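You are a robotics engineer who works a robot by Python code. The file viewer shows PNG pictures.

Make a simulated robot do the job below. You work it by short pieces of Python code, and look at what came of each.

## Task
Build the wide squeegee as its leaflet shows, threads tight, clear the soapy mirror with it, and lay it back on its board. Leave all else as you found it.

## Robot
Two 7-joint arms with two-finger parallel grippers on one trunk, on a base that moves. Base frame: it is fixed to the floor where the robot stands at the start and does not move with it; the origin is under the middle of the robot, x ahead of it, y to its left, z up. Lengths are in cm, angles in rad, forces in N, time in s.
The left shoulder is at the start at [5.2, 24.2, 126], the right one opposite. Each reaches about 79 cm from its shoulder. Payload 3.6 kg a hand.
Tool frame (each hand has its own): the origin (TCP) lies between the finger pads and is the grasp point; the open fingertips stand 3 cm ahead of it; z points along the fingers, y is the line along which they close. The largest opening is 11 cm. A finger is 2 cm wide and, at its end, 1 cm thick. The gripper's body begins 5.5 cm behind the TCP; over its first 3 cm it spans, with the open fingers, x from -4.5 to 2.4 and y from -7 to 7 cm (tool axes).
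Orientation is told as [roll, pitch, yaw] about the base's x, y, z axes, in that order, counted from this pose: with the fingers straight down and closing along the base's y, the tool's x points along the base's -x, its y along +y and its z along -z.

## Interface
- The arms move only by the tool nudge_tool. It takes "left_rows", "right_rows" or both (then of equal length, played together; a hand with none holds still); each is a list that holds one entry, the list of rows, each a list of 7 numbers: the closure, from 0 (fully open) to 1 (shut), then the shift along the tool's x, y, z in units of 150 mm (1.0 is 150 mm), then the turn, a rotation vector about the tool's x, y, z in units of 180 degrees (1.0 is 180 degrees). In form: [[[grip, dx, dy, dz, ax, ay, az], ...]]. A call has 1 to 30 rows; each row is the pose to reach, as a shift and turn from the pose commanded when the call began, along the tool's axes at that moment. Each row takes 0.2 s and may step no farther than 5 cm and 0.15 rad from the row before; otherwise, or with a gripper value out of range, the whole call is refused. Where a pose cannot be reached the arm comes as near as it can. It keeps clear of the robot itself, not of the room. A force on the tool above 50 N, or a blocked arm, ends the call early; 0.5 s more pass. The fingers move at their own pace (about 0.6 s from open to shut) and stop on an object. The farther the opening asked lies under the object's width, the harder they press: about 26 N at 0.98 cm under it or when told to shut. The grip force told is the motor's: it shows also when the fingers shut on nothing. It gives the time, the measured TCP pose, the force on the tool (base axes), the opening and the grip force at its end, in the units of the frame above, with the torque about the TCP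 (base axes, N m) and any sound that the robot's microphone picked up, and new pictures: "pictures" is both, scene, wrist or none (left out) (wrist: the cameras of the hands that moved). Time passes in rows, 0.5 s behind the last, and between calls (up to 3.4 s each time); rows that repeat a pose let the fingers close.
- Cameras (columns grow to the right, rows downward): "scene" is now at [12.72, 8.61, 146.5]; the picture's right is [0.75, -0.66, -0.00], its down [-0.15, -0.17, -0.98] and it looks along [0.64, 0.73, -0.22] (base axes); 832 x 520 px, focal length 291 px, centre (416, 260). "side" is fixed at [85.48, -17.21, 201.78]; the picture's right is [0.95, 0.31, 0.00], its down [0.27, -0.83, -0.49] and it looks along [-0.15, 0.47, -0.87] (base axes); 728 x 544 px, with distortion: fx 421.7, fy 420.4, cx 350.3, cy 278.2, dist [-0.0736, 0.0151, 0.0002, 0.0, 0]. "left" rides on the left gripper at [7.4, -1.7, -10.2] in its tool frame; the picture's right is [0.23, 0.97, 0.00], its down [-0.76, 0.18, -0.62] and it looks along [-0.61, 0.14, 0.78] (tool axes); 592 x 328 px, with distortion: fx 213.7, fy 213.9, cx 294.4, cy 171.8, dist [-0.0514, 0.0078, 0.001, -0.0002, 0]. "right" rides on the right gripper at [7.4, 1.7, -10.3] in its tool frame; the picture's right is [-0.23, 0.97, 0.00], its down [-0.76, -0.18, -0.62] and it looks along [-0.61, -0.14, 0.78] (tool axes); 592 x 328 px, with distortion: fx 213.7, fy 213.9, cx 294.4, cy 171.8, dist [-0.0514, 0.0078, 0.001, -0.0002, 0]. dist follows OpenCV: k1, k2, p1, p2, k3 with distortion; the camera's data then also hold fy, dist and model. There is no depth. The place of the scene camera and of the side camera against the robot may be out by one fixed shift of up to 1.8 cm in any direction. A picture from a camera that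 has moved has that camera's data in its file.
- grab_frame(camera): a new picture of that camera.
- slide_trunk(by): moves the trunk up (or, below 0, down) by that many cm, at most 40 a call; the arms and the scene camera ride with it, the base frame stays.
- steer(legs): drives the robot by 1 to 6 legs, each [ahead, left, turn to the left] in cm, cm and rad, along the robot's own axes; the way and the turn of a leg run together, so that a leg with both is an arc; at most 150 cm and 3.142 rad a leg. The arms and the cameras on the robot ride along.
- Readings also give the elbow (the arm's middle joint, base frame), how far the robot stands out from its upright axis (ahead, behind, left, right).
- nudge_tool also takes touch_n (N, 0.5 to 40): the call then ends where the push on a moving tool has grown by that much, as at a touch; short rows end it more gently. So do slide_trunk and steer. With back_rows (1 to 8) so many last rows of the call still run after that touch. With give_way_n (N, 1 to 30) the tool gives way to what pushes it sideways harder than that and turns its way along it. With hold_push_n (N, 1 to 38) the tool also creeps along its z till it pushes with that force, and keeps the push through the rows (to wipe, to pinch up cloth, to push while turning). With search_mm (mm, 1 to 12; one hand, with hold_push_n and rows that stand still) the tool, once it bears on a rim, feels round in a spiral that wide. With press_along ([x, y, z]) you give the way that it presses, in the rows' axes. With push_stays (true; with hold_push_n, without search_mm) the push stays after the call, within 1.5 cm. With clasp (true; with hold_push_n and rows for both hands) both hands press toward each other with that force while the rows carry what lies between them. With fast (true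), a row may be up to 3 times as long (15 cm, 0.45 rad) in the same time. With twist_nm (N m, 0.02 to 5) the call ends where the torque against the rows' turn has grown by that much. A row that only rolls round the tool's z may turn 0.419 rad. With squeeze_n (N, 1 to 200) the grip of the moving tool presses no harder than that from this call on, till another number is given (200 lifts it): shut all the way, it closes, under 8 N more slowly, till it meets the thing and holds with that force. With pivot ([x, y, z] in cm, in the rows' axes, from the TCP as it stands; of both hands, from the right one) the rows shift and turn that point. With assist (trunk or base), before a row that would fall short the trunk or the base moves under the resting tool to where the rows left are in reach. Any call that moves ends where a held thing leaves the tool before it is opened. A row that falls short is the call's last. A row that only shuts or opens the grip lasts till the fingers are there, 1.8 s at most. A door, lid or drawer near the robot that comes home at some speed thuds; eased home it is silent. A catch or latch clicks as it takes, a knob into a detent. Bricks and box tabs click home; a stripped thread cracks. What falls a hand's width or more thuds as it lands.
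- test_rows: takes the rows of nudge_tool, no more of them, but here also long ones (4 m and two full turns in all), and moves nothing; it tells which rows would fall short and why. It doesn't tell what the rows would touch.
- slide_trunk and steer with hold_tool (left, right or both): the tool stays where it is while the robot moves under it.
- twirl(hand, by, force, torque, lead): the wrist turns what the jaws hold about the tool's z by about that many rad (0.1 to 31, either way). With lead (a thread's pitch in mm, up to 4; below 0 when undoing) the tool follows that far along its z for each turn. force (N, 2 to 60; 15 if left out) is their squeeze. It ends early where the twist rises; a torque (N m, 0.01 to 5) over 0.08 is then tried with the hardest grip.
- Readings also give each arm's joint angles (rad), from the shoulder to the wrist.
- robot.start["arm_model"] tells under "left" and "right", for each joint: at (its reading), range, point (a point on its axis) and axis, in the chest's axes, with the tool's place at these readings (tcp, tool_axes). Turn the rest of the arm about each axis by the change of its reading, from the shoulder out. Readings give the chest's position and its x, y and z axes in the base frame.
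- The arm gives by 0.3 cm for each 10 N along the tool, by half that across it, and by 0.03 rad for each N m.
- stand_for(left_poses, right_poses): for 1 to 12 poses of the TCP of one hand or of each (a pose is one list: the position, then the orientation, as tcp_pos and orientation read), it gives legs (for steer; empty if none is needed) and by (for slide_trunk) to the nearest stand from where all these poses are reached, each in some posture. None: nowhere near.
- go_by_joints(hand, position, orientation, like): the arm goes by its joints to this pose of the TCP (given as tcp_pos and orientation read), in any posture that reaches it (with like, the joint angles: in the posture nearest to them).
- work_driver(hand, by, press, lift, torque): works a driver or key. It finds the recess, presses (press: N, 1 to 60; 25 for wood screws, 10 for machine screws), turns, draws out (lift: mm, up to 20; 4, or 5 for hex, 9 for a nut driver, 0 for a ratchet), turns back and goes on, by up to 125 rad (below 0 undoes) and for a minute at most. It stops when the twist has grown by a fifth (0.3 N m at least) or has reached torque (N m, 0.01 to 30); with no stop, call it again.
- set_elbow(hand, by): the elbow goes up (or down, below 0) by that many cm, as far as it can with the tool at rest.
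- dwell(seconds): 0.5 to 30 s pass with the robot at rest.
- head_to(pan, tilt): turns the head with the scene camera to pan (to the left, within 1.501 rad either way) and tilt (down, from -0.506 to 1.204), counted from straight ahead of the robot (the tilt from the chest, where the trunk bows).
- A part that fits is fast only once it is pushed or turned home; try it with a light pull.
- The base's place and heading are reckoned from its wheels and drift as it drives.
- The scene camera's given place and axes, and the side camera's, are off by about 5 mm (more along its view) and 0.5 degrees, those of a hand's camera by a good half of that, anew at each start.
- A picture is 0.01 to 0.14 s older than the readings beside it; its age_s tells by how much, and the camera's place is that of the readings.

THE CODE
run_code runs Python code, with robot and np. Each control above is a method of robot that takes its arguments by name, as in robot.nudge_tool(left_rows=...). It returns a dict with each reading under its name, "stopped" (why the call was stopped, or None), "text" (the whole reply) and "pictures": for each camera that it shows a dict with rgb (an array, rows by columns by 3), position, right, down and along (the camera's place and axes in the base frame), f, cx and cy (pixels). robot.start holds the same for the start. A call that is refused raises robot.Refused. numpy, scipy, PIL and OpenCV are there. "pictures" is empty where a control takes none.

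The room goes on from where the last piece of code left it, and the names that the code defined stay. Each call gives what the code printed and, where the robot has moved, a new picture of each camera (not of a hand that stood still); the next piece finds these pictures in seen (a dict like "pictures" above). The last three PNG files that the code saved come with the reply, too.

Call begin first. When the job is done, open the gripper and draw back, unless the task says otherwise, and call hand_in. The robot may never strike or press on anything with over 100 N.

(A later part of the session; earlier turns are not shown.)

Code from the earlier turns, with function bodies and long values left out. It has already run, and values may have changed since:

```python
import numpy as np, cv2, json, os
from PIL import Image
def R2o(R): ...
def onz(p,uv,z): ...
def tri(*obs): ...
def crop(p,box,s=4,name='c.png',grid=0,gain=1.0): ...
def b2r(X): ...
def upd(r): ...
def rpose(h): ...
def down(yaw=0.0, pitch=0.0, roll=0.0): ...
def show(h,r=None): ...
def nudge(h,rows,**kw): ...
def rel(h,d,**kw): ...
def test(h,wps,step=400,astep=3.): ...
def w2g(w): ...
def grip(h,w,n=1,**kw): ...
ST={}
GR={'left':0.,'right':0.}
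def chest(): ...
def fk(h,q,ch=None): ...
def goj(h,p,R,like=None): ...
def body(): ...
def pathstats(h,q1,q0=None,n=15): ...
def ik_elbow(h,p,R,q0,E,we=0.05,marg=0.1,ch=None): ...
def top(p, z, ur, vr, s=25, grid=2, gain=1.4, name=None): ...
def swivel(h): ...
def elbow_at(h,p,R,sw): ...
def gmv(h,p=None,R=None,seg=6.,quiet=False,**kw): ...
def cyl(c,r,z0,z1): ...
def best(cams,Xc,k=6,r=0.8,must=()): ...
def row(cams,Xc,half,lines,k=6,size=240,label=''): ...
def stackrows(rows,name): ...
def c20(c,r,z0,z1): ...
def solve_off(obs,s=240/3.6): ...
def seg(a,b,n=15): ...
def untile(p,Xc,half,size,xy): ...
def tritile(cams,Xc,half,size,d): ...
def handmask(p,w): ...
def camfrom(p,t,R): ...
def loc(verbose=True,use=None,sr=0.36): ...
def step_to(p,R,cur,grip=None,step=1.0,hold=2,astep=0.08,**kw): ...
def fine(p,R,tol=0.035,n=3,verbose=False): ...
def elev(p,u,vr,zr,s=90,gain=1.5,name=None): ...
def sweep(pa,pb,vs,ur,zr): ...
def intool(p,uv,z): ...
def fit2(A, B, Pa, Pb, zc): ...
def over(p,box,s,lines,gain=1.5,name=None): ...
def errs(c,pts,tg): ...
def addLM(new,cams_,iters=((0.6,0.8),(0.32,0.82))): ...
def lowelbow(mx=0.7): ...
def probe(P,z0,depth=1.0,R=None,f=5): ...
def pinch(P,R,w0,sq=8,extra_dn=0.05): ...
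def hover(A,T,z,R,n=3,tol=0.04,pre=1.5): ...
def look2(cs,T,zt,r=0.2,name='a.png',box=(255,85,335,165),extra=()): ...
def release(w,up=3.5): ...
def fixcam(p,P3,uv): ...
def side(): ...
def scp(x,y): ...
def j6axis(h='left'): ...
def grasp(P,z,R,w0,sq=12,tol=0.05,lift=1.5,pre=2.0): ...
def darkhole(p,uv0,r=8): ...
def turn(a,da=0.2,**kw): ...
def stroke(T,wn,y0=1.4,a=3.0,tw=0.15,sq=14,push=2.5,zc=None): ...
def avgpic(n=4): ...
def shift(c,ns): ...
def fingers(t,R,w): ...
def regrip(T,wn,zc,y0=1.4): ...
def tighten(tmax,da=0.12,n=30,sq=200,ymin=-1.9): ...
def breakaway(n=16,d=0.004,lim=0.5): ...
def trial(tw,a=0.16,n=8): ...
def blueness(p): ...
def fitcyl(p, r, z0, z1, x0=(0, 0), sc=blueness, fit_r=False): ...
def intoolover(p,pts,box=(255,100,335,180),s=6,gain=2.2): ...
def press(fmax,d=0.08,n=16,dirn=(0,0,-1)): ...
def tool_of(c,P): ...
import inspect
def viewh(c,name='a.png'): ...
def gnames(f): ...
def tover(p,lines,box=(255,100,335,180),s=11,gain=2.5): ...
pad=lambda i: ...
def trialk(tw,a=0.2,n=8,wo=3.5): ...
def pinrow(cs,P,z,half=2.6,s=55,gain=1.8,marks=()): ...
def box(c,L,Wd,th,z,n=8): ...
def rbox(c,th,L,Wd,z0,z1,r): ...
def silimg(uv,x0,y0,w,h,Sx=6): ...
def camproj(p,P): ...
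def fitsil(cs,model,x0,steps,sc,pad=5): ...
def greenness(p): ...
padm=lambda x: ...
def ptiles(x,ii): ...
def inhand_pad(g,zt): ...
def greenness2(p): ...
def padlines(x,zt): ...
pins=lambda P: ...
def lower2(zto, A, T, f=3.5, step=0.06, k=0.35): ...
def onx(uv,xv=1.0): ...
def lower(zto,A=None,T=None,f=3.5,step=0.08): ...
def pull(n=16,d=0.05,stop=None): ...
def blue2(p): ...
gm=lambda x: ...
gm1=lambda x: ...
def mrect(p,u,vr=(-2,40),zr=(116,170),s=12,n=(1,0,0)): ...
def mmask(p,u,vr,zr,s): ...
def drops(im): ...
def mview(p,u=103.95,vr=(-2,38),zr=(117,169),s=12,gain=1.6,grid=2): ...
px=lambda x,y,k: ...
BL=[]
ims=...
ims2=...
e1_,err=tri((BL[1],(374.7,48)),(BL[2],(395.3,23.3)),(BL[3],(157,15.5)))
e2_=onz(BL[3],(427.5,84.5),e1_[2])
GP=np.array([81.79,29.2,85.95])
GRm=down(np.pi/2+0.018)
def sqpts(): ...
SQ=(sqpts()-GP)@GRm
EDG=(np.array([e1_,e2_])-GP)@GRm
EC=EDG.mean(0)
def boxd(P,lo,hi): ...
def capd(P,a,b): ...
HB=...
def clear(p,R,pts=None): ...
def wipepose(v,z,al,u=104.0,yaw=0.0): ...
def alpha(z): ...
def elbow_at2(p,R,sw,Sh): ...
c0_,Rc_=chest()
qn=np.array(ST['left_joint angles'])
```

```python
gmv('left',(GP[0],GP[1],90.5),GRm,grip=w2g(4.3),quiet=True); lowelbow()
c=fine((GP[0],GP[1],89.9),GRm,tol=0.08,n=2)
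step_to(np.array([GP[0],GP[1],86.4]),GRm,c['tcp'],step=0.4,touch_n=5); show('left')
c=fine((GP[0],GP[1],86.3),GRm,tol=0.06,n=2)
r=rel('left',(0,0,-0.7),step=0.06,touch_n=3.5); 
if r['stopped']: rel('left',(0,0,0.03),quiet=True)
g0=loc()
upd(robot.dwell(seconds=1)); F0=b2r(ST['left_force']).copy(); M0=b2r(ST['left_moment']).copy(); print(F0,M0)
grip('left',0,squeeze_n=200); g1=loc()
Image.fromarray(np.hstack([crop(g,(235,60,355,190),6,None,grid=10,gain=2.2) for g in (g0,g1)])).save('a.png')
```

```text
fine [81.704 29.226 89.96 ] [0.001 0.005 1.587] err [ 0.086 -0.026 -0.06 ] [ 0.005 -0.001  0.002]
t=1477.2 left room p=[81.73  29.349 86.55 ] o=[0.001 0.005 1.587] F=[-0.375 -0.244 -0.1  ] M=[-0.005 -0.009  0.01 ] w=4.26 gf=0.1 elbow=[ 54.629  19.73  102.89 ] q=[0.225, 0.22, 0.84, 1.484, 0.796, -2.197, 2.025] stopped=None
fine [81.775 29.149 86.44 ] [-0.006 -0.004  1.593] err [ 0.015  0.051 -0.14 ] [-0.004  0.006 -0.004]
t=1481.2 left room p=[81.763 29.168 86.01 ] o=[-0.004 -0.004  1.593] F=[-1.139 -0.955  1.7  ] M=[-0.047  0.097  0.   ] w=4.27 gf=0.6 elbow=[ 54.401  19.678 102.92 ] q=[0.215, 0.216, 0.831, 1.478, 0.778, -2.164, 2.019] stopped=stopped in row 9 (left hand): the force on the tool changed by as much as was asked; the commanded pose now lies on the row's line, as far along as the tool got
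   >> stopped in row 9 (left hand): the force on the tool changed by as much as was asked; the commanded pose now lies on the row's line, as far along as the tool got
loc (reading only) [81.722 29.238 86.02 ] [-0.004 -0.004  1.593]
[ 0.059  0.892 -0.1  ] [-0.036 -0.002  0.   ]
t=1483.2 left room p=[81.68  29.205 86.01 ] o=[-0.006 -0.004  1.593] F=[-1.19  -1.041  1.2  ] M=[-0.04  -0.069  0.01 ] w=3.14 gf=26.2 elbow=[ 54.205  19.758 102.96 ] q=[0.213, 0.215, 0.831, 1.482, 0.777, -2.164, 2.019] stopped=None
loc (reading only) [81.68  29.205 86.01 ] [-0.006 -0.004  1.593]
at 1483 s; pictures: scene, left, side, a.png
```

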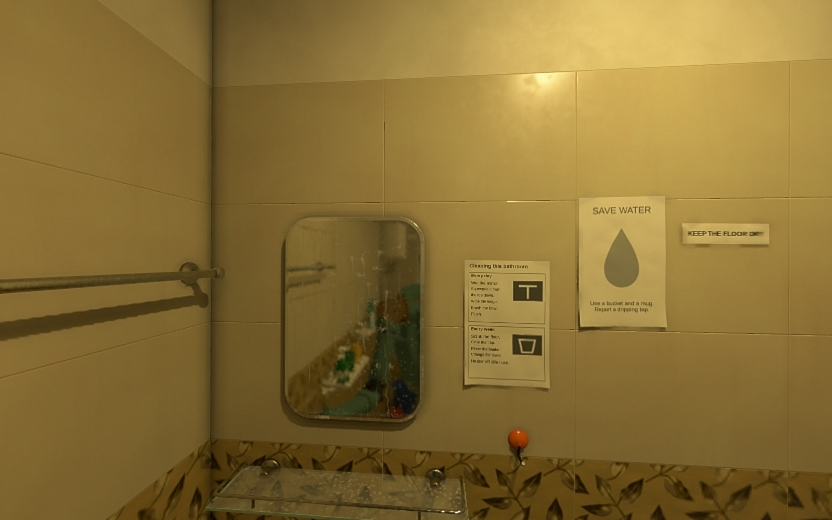

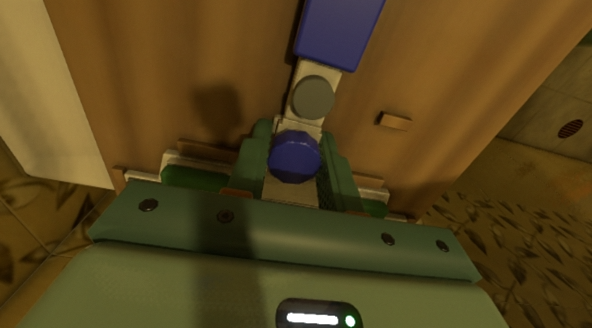

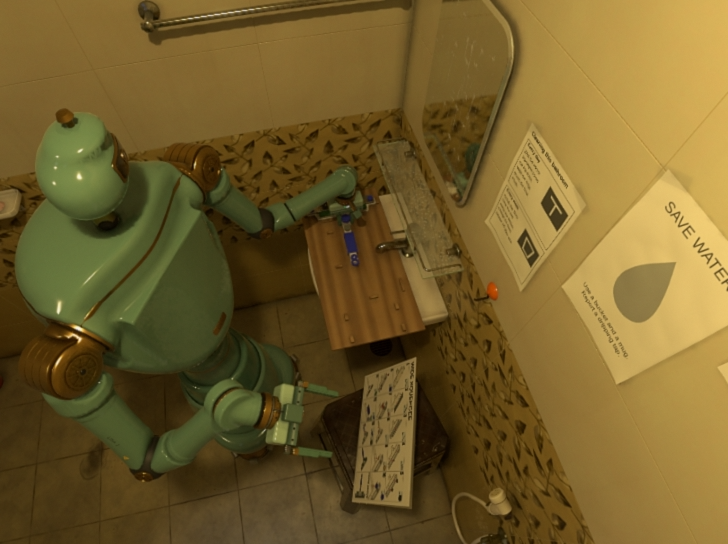

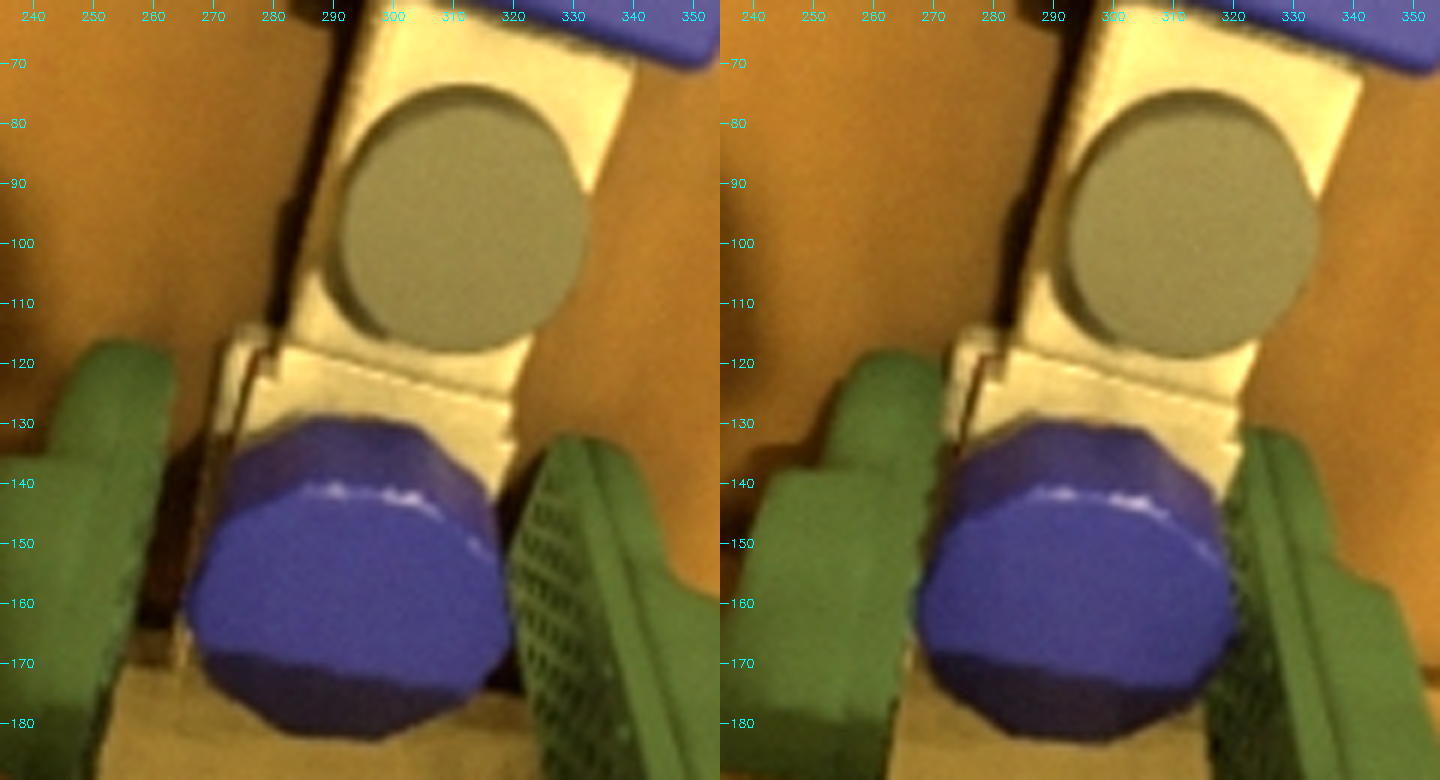

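```python
HOME=dict(p=rpose('left')[0].copy(),R=rpose('left')[1].copy(),pic=g1,q=np.array(ST['left_joint angles']),chest=chest()[0].copy())
t1,R1=g1['tcp']; SQ=(sqpts()-t1)@R1; EDG=(np.array([e1_,e2_])-t1)@R1; EC=EDG.mean(0); print(EDG)
def blob(p,box=(280,60,350,135)):
    # centre of the grey button and of the knob's top in the hand picture
    f=cv2.GaussianBlur(p['rgb'].astype(float),(0,0),0.8)
    g=(f[...,2]-f[...,0])/(f[...,2]+f[...,0]+4)
    m=(g>0.0).astype(np.uint8); 
    sub=m[0:80,285:400]; n,l,s,cn=cv2.connectedComponentsWithStats(sub); k=1+np.argmax(s[1:,4]) if n>1 else 0
    col=[np.where(l[:,x]==k)[0].max() if (l[:,x]==k).any() else -1 for x in (20,35,50)]
    return col
print(blob(g1))
rel('left',(0,0,2.0),step=0.2,touch_n=8); a=loc(False); upd(robot.dwell(seconds=6)); b=loc(False)
F1=b2r(ST['left_force']).copy(); M1=b2r(ST['left_moment']).copy(); print(F1,M1,ST['left_gripper_width'],blob(a),blob(b))
Image.fromarray(np.hstack([crop(g,(255,30,375,190),4,None,grid=10,gain=2.2) for g in (g1,a,b)])).save('a.png')
```

```text
[[-10.484  11.874   3.072]
 [-10.311 -11.997   3.214]]
[np.int64(57), np.int64(61), np.int64(66)]
t=1485.5 left room p=[81.721 29.215 87.81 ] o=[-0.005 -0.003  1.594] F=[-0.396  0.116 -2.9  ] M=[-0.041 -0.011  0.03 ] w=3.14 gf=26.3 elbow=[ 54.551  18.964 102.98 ] q=[0.246, 0.195, 0.869, 1.541, 0.801, -2.274, 2.046] stopped=None
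[-0.735 -0.265 -2.9  ] [-0.063 -0.009  0.   ] 3.14 [np.int64(57), np.int64(61), np.int64(66)] [np.int64(57), np.int64(62), np.int64(66)]
at 1492 s; pictures: scene, left, side, a.png
```

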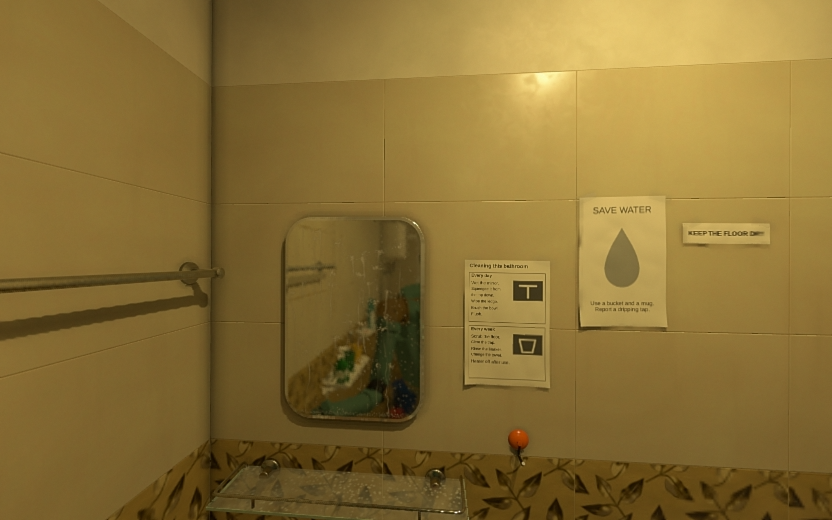

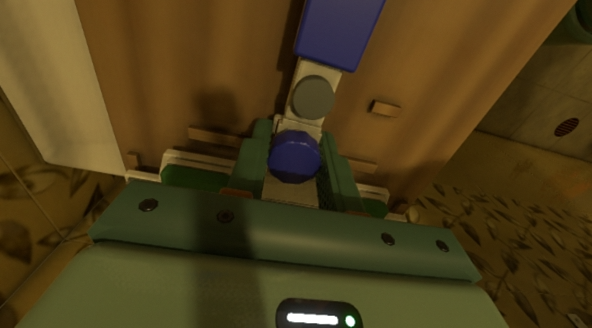

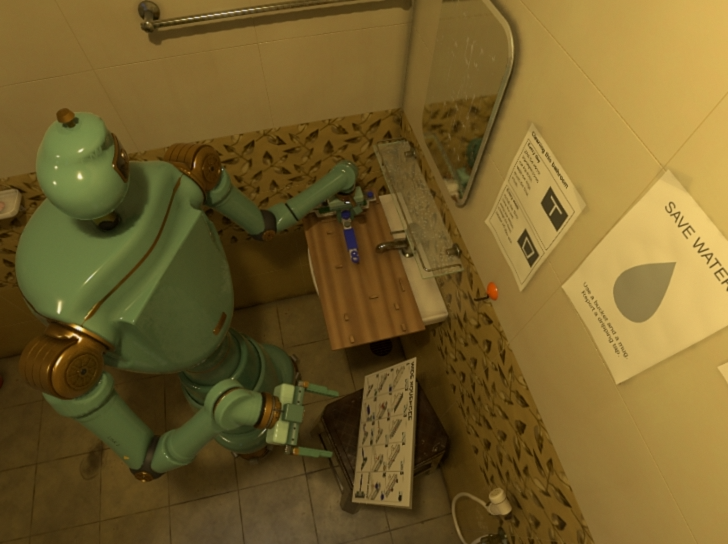

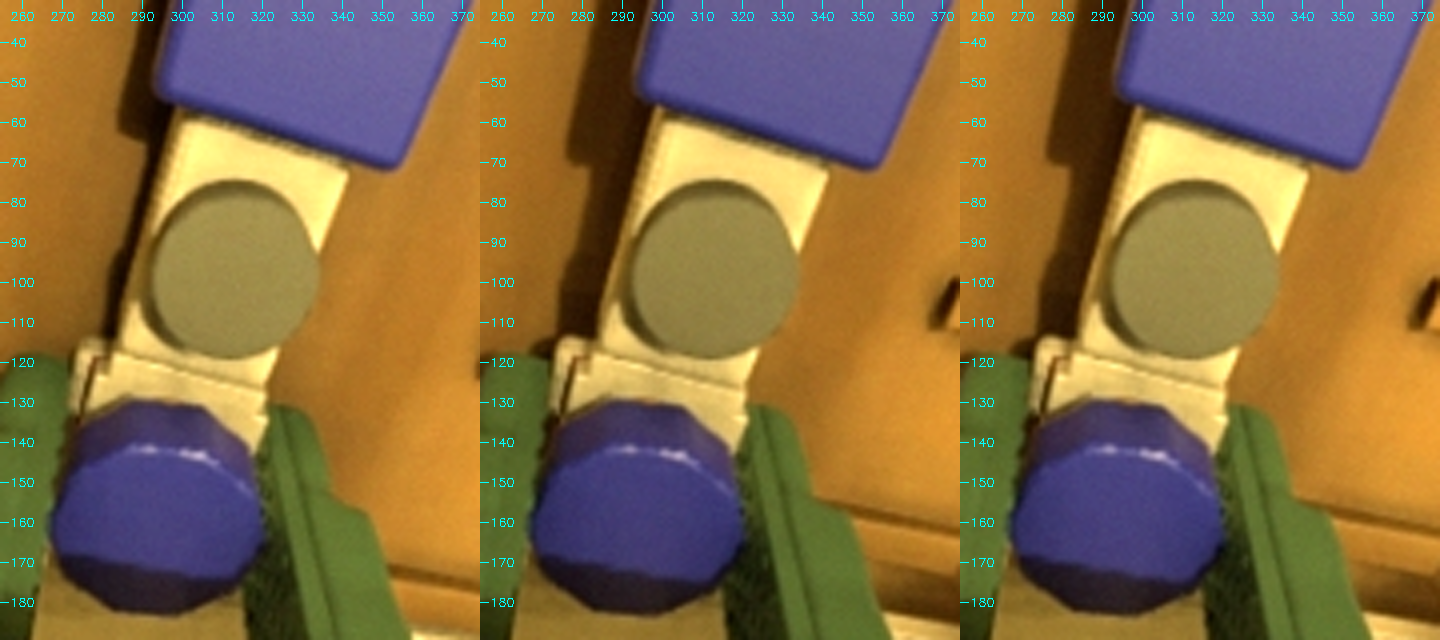

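```python
def now():
    p,R=rpose('left'); pts=fk('left',ST['left_joint angles'])[2]; return clear(p,R,pts)
rel('left',(0,0,3),step=0.6,quiet=True)
gmv('left',(78,27,94),GRm,step=1.0); print(now())
r=upd(robot.slide_trunk(by=28)); show('left'); body(); print(now()); show('right')
r=upd(robot.head_to(pan=0.72,tilt=0.6)); print(blob(loc(False)))
```

```text
t=1494.4 left room p=[77.962 26.816 93.8  ] o=[0.001 0.    1.591] F=[-0.25   0.958 -3.4  ] M=[-0.031  0.007 -0.01 ] w=3.14 gf=26.0 elbow=[ 55.259  11.943 102.84 ] q=[0.375, 0.002, 1.021, 1.859, 0.853, -2.709, 2.138] stopped=None
{'shelf': 8.0, 'tap': 9.3, 'lwall': 12.1, 'bar': 46.4, 'glass': 13.8, 'upper': 16.1, 'fore': 11.6, 'elb_v': 12.1, 'elb_bar': 50.5}
t=1498.3 left room p=[ 78.051  27.066 121.81 ] o=[0.001 0.002 1.591] F=[ 0.928 -0.196 -2.8  ] M=[-0.082 -0.021 -0.01 ] w=3.14 gf=25.9 elbow=[ 61.258   3.271 138.62 ] q=[0.81, -0.155, 1.452, 1.805, -0.105, -2.117, 1.288] stopped=None
base room [28.608 -3.792] hd -0.523 chest [ 28.759  -3.672 160.29 ] lean -0.0014 out [51.6, 28.2, 56.9, 36.5] trunk [-71.6, 4.7] None 
{'shelf': 10.4, 'tap': 27.5, 'lwall': 11.9, 'bar': 20.5, 'glass': 13.7, 'upper': 16.5, 'fore': 13.6, 'elb_v': 3.3, 'elb_bar': 34.7}
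t=1498.3 right room p=[ 61.754 -40.784 140.04 ] o=[ 0.075 -1.031 -0.376] F=[ 0.268  0.655 -0.1  ] M=[-0.014 -0.004  0.03 ] w=10.99 gf=0.0 elbow=[ 23.956 -35.686 131.27 ] q=[0.236, 0.223, -0.302, 2.241, 0.613, -1.63, 0.759] stopped=None
[np.int64(57), np.int64(62), np.int64(66)]
at 1500 s; pictures: scene, right, left, side
```

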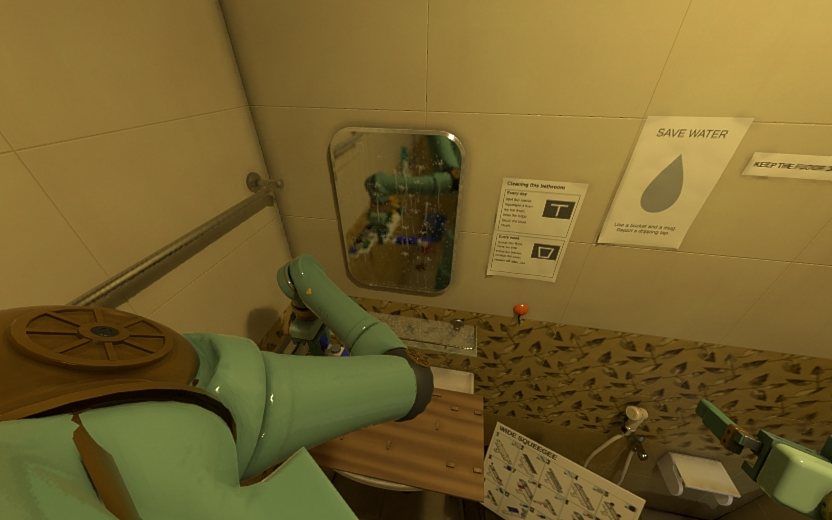

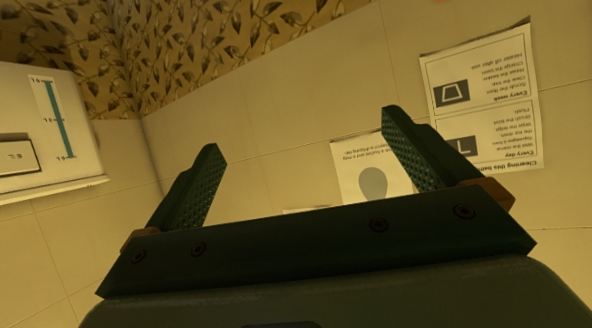

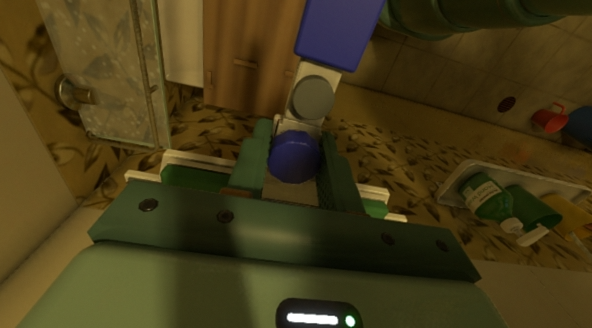

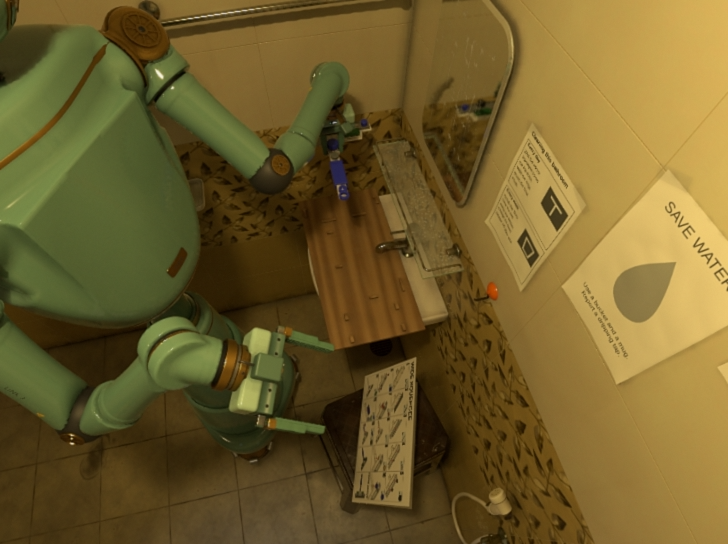

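```python
for p,R in [((81,23,123),down(0.9)),((83,20.5,125),down(0.2,-0.2)),((87,20.5,130),down(0,-0.6)),((90,20.5,138),down(0,-(np.pi/2-alpha(150))))]:
    p=np.array(p,float); print(clear(p,R),test('left',[(p,R)]))
    gmv('left',p,R,step=1.5,astep=0.08); print(now(),round(swivel('left'),2))
print(blob(loc(False)))
```

```text
{'shelf': 11.0, 'tap': 25.1, 'lwall': 10.9, 'bar': 20.0, 'glass': 8.1} every row is in reach
t=1502.0 left room p=[ 80.997  22.836 122.93 ] o=[-0.003  0.     0.896] F=[ 0.476  0.417 -3.7  ] M=[-0.014 -0.004  0.01 ] w=3.14 gf=26.0 elbow=[ 60.071   3.283 138.22 ] q=[0.759, -0.182, 1.271, 1.749, 0.002, -2.22, 0.848] stopped=None
{'shelf': 11.0, 'tap': 25.0, 'lwall': 11.1, 'bar': 20.1, 'glass': 8.1, 'upper': 11.7, 'fore': 11.2, 'elb_v': 2.9, 'elb_bar': 35.4} -0.88
{'shelf': 14.4, 'tap': 28.1, 'lwall': 15.1, 'bar': 20.2, 'glass': 9.9} every row is in reach
t=1504.4 left room p=[ 83.101  20.514 125.14 ] o=[ 0.002 -0.201  0.202] F=[-0.437  0.836 -2.5  ] M=[-0.033  0.043  0.01 ] w=3.14 gf=26.4 elbow=[ 56.325   4.11  135.12 ] q=[0.579, -0.199, 1.021, 1.866, 0.241, -2.22, 0.354] stopped=None
{'shelf': 14.5, 'tap': 28.2, 'lwall': 15.0, 'bar': 20.1, 'glass': 9.8, 'upper': 13.6, 'fore': 12.6, 'elb_v': 4.1, 'elb_bar': 35.3} -0.65
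{'shelf': 18.2, 'tap': 29.6, 'lwall': 16.5, 'bar': 17.6, 'glass': 8.2} every row is in reach
t=1506.0 left room p=[ 86.884  20.581 130.   ] o=[ 0.003 -0.599 -0.004] F=[ 0.042 -0.72  -2.9  ] M=[ 0.011  0.098 -0.01 ] w=3.14 gf=25.4 elbow=[ 54.108   6.556 132.9  ] q=[0.449, -0.164, 0.918, 2.019, 0.443, -1.962, 0.117] stopped=None
{'shelf': 18.3, 'tap': 29.7, 'lwall': 16.5, 'bar': 17.5, 'glass': 8.3, 'upper': 19.2, 'fore': 13.9, 'elb_v': 6.5, 'elb_bar': 34.1} -0.49
{'shelf': 19.3, 'tap': 30.4, 'lwall': 16.5, 'bar': 12.0, 'glass': 5.9} every row is in reach
t=1507.7 left room p=[ 90.022  20.457 137.82 ] o=[ 0.001 -0.838 -0.003] F=[-0.166 -0.482 -3.7  ] M=[0.015 0.084 0.06 ] w=3.14 gf=25.7 elbow=[ 56.172   6.935 134.21 ] q=[0.51, -0.11, 0.869, 2.1, 0.49, -1.895, 0.106] stopped=None
{'shelf': 19.1, 'tap': 30.3, 'lwall': 16.6, 'bar': 12.2, 'glass': 5.9, 'upper': 20.1, 'fore': 14.0, 'elb_v': 7.0, 'elb_bar': 33.2} -0.47
[np.int64(56), np.int64(60), np.int64(65)]
at 1508 s; pictures: scene, left, side
```

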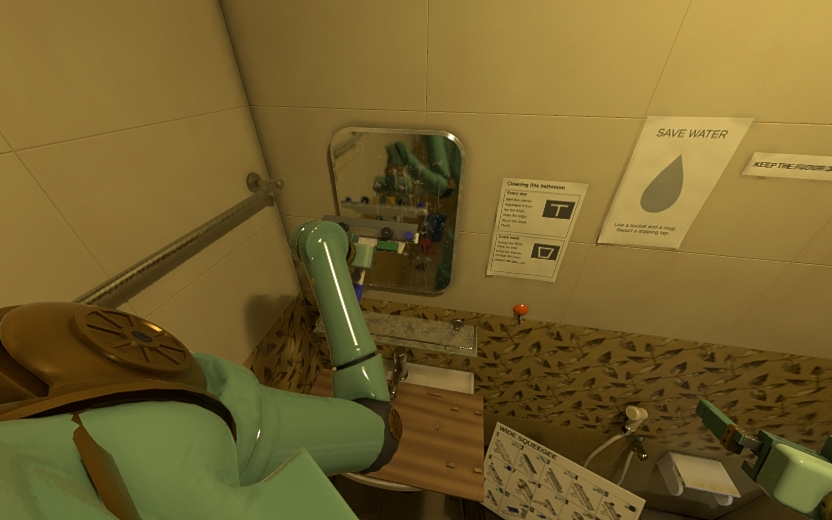

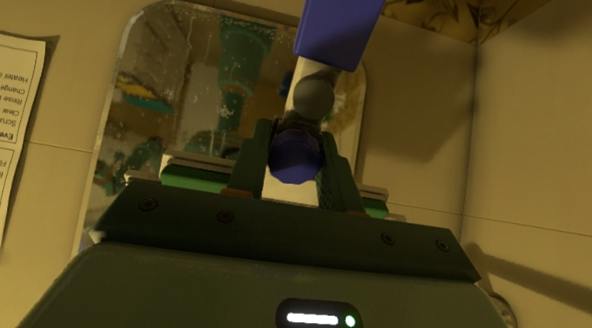

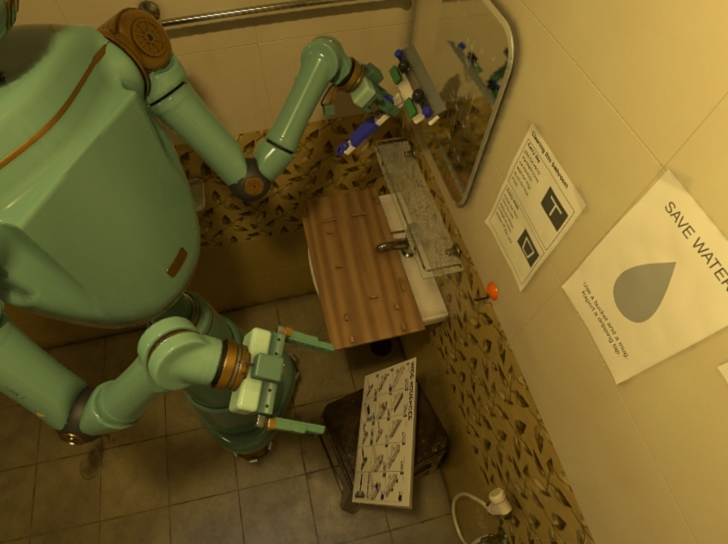

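```python
def setswivel(sw_t,ds=0.3):
    for i in range(8):
        sw=swivel('left')
        if abs(sw-sw_t)<0.12: break
        s=sw+np.clip(sw_t-sw,-ds,ds); p,R=rpose('left'); q0=np.array(ST['left_joint angles'])
        q,e=ik_elbow('left',p,R,q0,elbow_at('left',p,R,s)); st=pathstats('left',q)
        pts=fk('left',q)[2]; cl=clear(p,R,pts)
        print(round(sw,2),'->',round(s,2),'dev',round(st[0],2),np.round(e,3),cl['fore'],cl['elb_v'])
        if st[0]>1.2 or cl['elb_v']>38 or np.max(e)>0.1: print('no'); break
        goj('left',p,R,like=q)
    show('left'); print(swivel('left'))
rel('left',(-2.5,0,0),quiet=True)
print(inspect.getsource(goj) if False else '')
setswivel(0.65)
print(blob(loc(False)))
```

```text
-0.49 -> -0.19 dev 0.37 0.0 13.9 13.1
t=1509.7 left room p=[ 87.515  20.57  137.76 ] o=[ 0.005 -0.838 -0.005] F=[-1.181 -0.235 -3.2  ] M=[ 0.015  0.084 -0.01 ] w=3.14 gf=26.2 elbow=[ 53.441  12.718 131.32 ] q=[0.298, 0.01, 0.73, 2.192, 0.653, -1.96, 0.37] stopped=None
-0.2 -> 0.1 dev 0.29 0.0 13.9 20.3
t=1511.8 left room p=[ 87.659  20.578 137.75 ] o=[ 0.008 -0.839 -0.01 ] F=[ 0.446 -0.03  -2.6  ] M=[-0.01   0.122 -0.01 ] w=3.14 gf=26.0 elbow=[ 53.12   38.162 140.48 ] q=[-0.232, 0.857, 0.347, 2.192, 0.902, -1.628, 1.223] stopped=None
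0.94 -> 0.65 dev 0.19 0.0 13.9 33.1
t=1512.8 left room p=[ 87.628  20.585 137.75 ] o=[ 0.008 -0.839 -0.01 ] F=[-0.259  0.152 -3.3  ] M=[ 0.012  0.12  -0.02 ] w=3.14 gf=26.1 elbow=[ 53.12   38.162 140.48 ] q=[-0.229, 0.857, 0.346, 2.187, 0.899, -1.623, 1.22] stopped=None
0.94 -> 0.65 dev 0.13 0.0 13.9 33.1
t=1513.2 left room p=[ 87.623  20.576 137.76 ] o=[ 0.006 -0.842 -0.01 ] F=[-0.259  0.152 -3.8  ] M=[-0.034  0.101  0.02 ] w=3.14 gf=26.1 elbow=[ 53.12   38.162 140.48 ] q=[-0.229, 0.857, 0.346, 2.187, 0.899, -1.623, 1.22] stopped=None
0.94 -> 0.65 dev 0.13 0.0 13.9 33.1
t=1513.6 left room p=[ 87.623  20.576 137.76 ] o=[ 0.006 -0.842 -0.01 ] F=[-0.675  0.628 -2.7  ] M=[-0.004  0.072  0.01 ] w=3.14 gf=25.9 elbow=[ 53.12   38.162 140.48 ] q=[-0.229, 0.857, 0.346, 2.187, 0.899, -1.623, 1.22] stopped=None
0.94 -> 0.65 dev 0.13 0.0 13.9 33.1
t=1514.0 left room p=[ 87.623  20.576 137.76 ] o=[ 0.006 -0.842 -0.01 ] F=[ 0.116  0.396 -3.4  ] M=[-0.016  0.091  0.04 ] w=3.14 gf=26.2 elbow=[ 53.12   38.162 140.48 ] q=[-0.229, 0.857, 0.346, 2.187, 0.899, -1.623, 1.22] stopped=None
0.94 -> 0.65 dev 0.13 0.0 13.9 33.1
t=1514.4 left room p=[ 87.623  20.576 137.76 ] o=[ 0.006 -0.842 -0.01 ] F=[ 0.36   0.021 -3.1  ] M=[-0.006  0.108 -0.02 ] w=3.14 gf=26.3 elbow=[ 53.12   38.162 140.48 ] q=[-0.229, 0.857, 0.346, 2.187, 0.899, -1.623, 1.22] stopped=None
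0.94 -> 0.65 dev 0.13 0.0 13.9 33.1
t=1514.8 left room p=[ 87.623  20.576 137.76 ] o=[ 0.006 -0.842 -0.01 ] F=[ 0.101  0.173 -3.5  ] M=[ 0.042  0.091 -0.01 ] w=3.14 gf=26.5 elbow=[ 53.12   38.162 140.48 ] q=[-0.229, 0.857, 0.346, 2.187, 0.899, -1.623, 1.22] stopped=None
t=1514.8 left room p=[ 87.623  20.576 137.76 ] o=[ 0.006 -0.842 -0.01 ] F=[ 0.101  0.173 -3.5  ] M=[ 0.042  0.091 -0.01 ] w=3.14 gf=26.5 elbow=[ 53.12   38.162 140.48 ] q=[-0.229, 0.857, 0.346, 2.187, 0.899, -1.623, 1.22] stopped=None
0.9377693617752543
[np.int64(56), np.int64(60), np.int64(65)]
at 1515 s; pictures: scene, left, side
```

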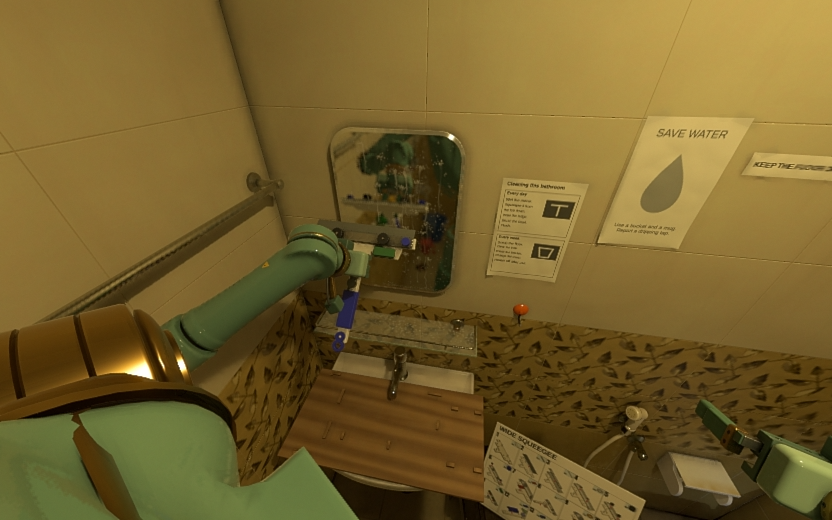

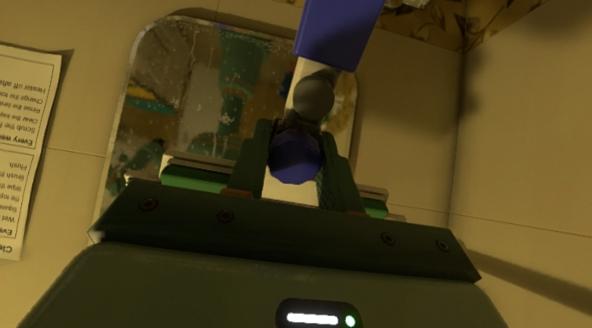

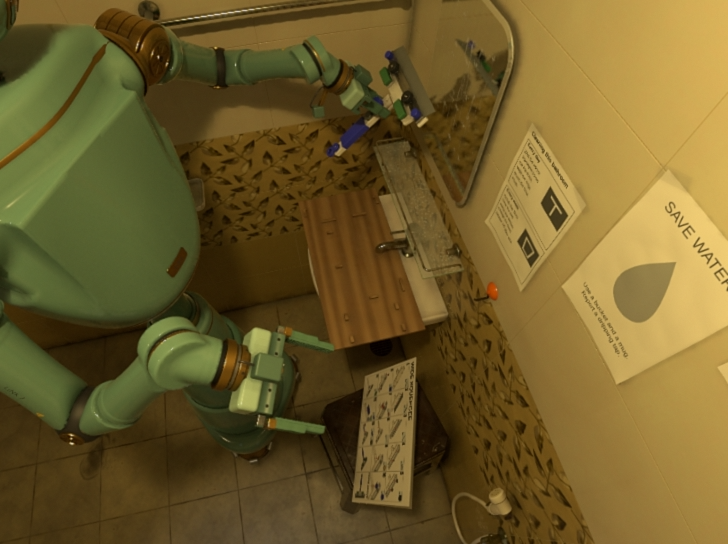

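```python
upd(robot.set_elbow(hand='left',by=-5)); show('left'); print(swivel('left'),now())
def edge(): 
    p,R=rpose('left'); return p+EDG@R.T
for z in (150,157,162.3):
    p,R=wipepose(20.0,z,alpha(z),u=102.0); print(test('left',[(p,R)]))
    gmv('left',p,R,step=1.5,touch_n=5); print(round(swivel('left'),2),now())
print(edge())
upd(robot.head_to(pan=0.68,tilt=0.45))
print(robot.nudge_tool.__doc__)
```

```text
t=1515.7 left room p=[ 87.639  20.544 137.78 ] o=[ 0.008 -0.842 -0.01 ] F=[ 0.518 -0.303 -3.5  ] M=[ 0.018  0.071 -0.02 ] w=3.14 gf=26.2 elbow=[ 52.149  33.538 135.89 ] q=[-0.112, 0.641, 0.407, 2.187, 0.881, -1.745, 1.037] stopped=None
0.6667446417412021 {'shelf': 20.8, 'tap': 31.3, 'lwall': 16.5, 'bar': 12.1, 'glass': 8.3, 'upper': 21.5, 'fore': 13.9, 'elb_v': 33.4, 'elb_bar': 11.4}
every row is in reach
t=1519.5 left room p=[ 92.817  20.083 144.35 ] o=[-0.004 -0.838  0.   ] F=[ 0.467 -0.39  -4.1  ] M=[ 0.004  0.067 -0.01 ] w=3.14 gf=26.2 elbow=[ 59.434  32.341 139.14 ] q=[0.185, 0.759, 0.325, 2.04, 1.056, -1.925, 1.096] stopped=None
0.62 {'shelf': 22.4, 'tap': 35.2, 'lwall': 17.0, 'bar': 10.1, 'glass': 3.1, 'upper': 18.2, 'fore': 14.1, 'elb_v': 32.3, 'elb_bar': 9.3}
every row is in reach
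t=1523.5 left room p=[ 92.577  20.05  151.34 ] o=[-0.008 -0.838  0.001] F=[-0.64   0.491 -3.7  ] M=[-0.001  0.058  0.02 ] w=3.14 gf=25.9 elbow=[ 63.139  32.593 143.2  ] q=[0.38, 0.864, 0.278, 2.042, 1.295, -2.18, 1.262] stopped=None
0.62 {'shelf': 28.8, 'tap': 42.0, 'lwall': 17.0, 'bar': 10.1, 'glass': 3.3, 'upper': 14.0, 'fore': 13.0, 'elb_v': 32.6, 'elb_bar': 6.5}
every row is in reach
t=1526.1 left room p=[ 92.707  20.055 156.66 ] o=[ 0.009 -0.839 -0.   ] F=[-0.705  0.181 -3.5  ] M=[0.015 0.084 0.03 ] w=3.14 gf=26.0 elbow=[ 65.434  33.265 147.01 ] q=[0.569, 0.965, 0.173, 2.002, 1.478, -2.334, 1.401] stopped=None
0.65 {'shelf': 33.6, 'tap': 47.1, 'lwall': 16.9, 'bar': 11.8, 'glass': 3.1, 'upper': 12.0, 'fore': 11.5, 'elb_v': 33.1, 'elb_bar': 3.8}
[[101.918  31.956 162.479]
 [102.069   8.088 162.112]]
None
at 1527 s; pictures: scene, left, side
```

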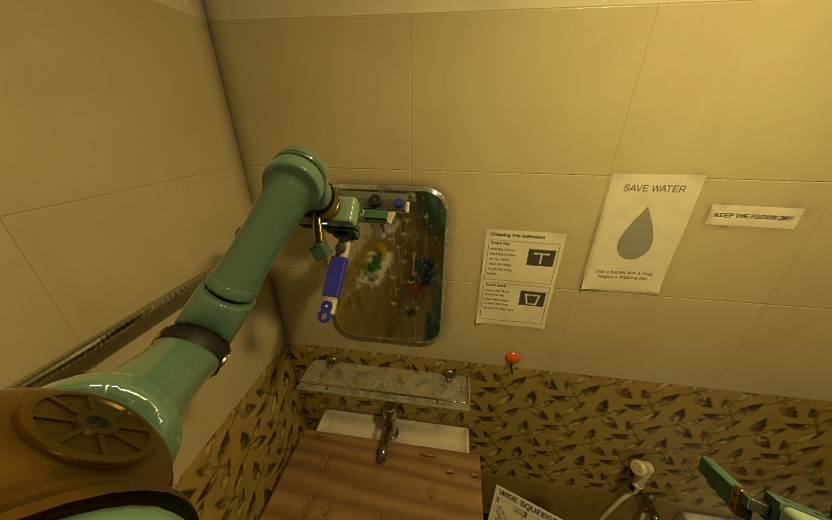

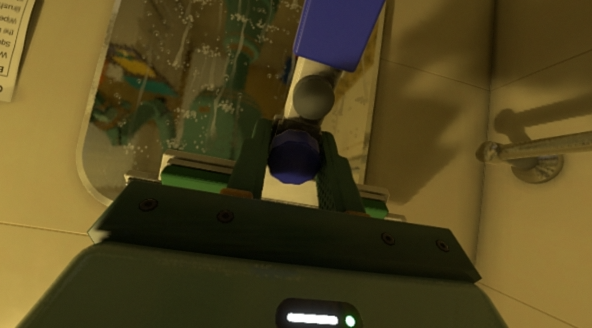

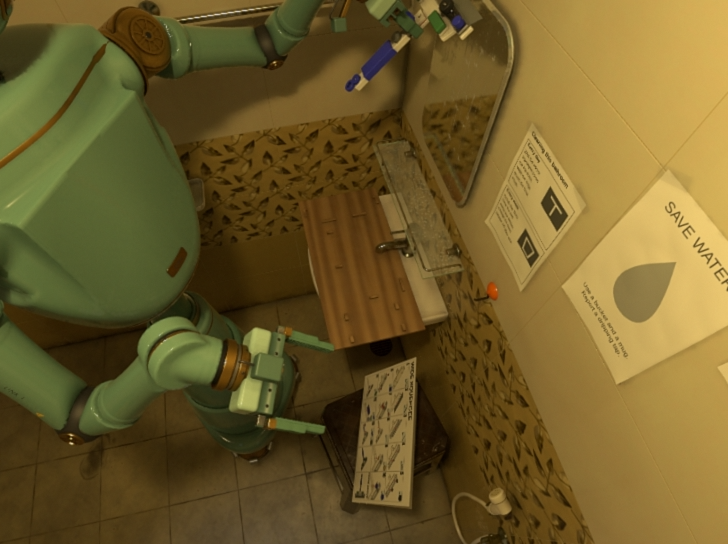

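```python
upd(robot.set_elbow(hand='left',by=-1.5))
def FM(t=1.5):
    upd(robot.dwell(seconds=t)); return b2r(ST['left_force']).copy(),b2r(ST['left_moment']).copy()
p,R=wipepose(20.0,162.8,alpha(160),u=103.0); gmv('left',p,R,step=0.4,touch_n=3,quiet=True); 
F0,M0=FM(3); print(F0,M0,edge())
def bear(t=1.5):
    F,M=FM(t); dF=F-F0; dM=M-M0; p,R=rpose('left'); rc=R@EC; dMc=dM-np.cross(rc/100,dF)
    off=-dMc[2]/dF[0]*100 if abs(dF[0])>0.8 else np.nan
    print('dF',dF.round(1),'dM',dM.round(2),'bears at v offset %.1f'%off,'edge',edge().round(2).tolist(),'yaw',R2o(R).round(3)); return dF,dM,off
r=rel('left',(1.8,0,0),step=0.08,touch_n=2.5); bear(); print(blob(loc(False)))
```

```text
[ 0.107 -0.411 -2.9  ] [-0.008  0.086 -0.01 ] [[102.896  31.927 162.935]
 [103.011   8.058 162.599]]
t=1535.4 left room p=[ 94.519  20.002 157.19 ] o=[ 0.009 -0.837 -0.002] F=[-0.173  0.101 -3.3  ] M=[0.032 0.016 0.   ] w=3.14 gf=26.2 elbow=[ 67.121  29.321 146.13 ] q=[0.677, 0.845, 0.182, 1.915, 1.395, -2.395, 1.302] stopped=stopped in row 14 (left hand): the force on the tool changed by as much as was asked; the commanded pose now lies on the row's line, as far along as the tool got
   >> stopped in row 14 (left hand): the force on the tool changed by as much as was asked; the commanded pose now lies on the row's line, as far along as the tool got
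dF [-1.1 -0.4  0.3] dM [ 0.05 -0.04  0.05] bears at v offset 7.4 edge [[103.74, 31.9, 162.99], [103.89, 8.03, 162.62]] yaw [ 0.009 -0.837 -0.   ]
[np.int64(56), np.int64(61), np.int64(67)]
at 1537 s; pictures: scene, left, side
```

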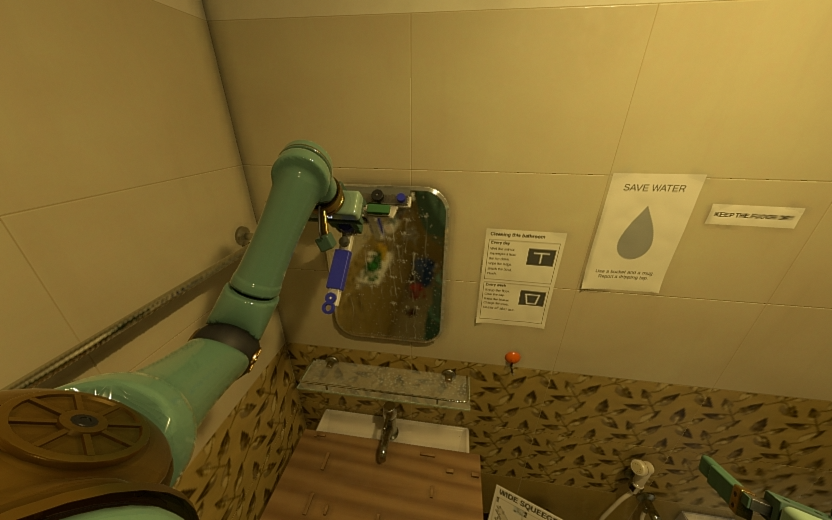

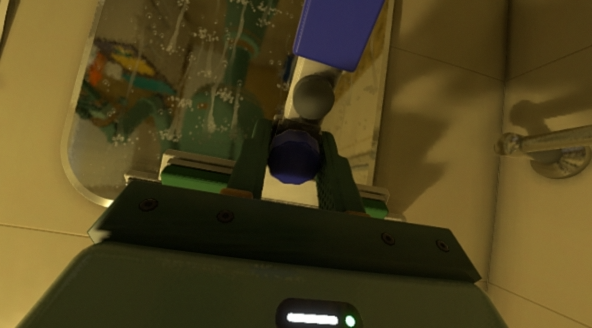

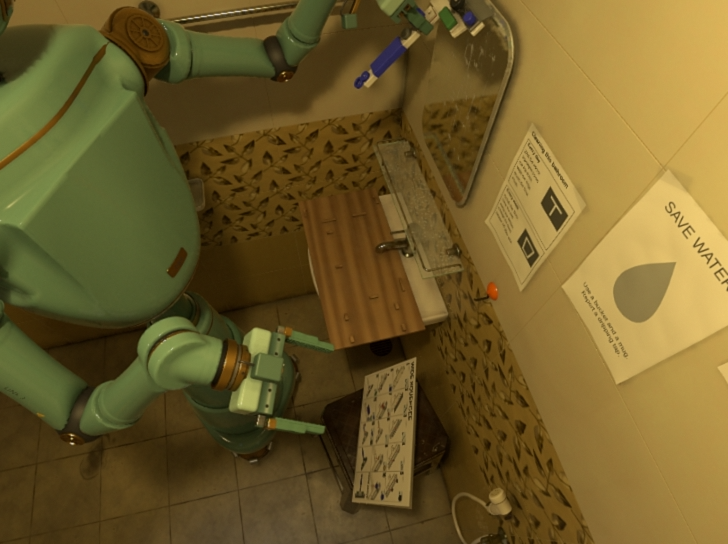

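```python
for i in range(6):
    rel('left',(0.08,0,0),quiet=True); dF,dM,off=bear(1.0)
    if dF[0]<-3.3: break
c=loc(False); print(blob(c))
Image.fromarray(np.hstack([crop(g,(110,30,420,230),2.3,None,grid=20,gain=2.2) for g in (g1,c)])).save('a.png')
```

```text
dF [-0.4  1.1 -0.2] dM [-0.01 -0.03  0.04] bears at v offset nan edge [[103.74, 31.9, 162.99], [103.89, 8.03, 162.62]] yaw [ 0.009 -0.837 -0.   ]
dF [-1.2 -0.3  0.3] dM [ 0.04 -0.11  0.05] bears at v offset 6.5 edge [[103.76, 31.9, 163.02], [103.9, 8.03, 162.67]] yaw [ 0.008 -0.841  0.   ]
dF [-3.5 -0.7 -0.6] dM [ 0.02 -0.14  0.13] bears at v offset 5.5 edge [[103.95, 31.93, 163.03], [104.14, 8.06, 162.71]] yaw [ 0.006 -0.842  0.004]
[np.int64(56), np.int64(61), np.int64(67)]
at 1541 s; pictures: scene, side, a.png
```

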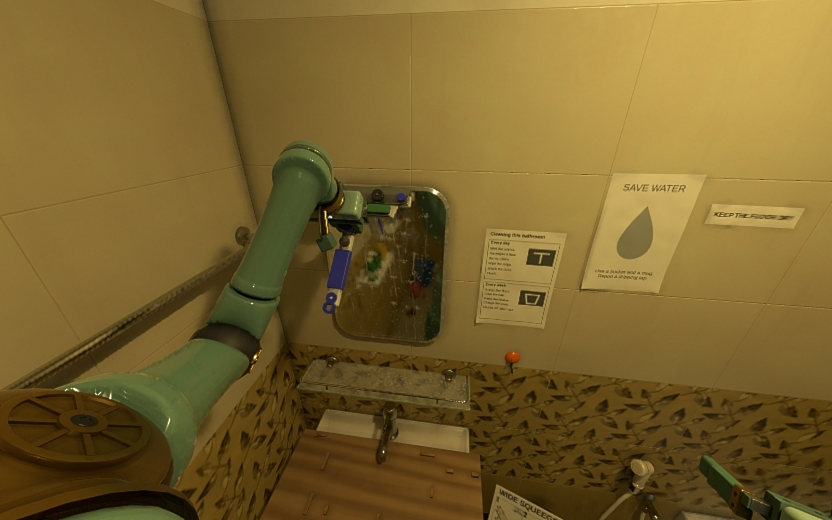

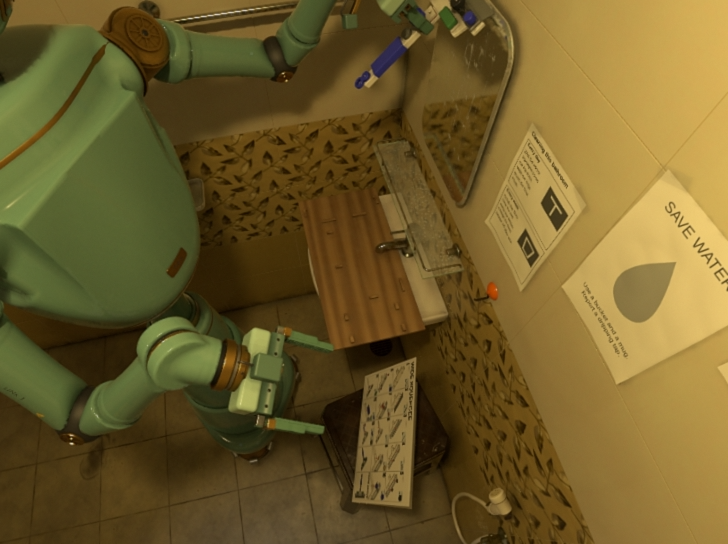

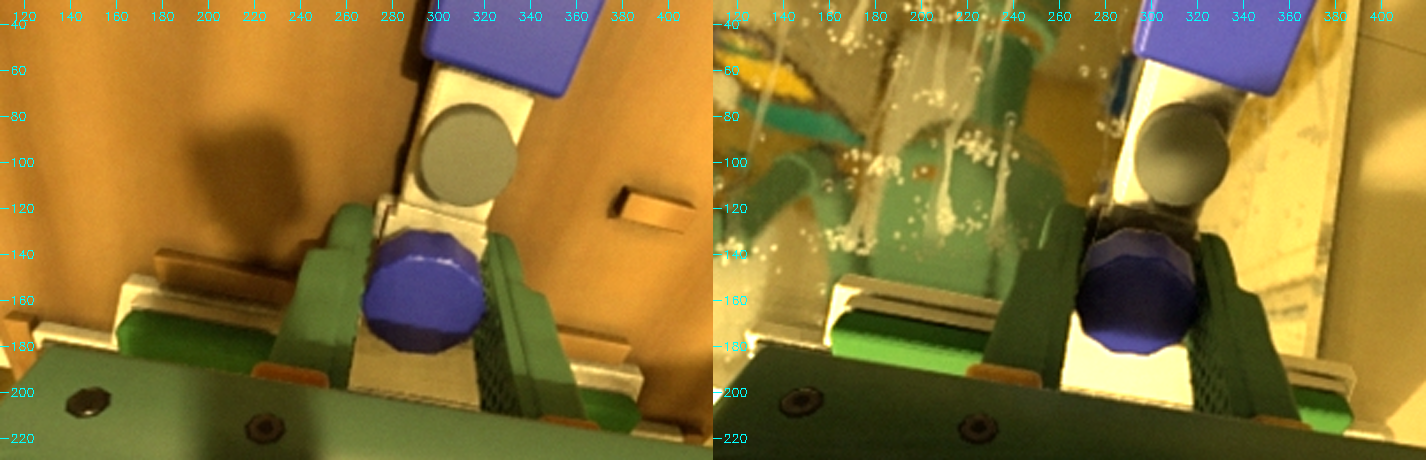

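```python
def rotedge(rv,d=(0,0,0),n=3):
    p,R=rpose('left'); a=R.T@np.array(rv,float)/np.pi; t=R.T@np.array(d,float)/15
    return nudge('left',[[GR['left'],*map(float,t*min(1,(i+1)/2)),*map(float,a*min(1,(i+1)/2))] for i in range(n)],pivot=[float(x) for x in EC])
for i in range(5):
    rotedge((0,0,0.007),(0.02,0,0)); dF,dM,off=bear(1.5)
    if not np.isnan(off) and off<2.5: break
```

```text
dF [-3.1 -0.5  0.5] dM [ 0.03 -0.18  0.13] bears at v offset 5.8 edge [[103.96, 31.94, 163.08], [104.15, 8.07, 162.74]] yaw [ 0.007 -0.844  0.003]
dF [-2.3  2.4 -1.2] dM [-0.02 -0.1   0.02] bears at v offset -8.9 edge [[103.74, 31.86, 163.02], [104.15, 7.99, 162.75]] yaw [ 0.003 -0.836  0.015]
at 1546 s; pictures: scene, side
```

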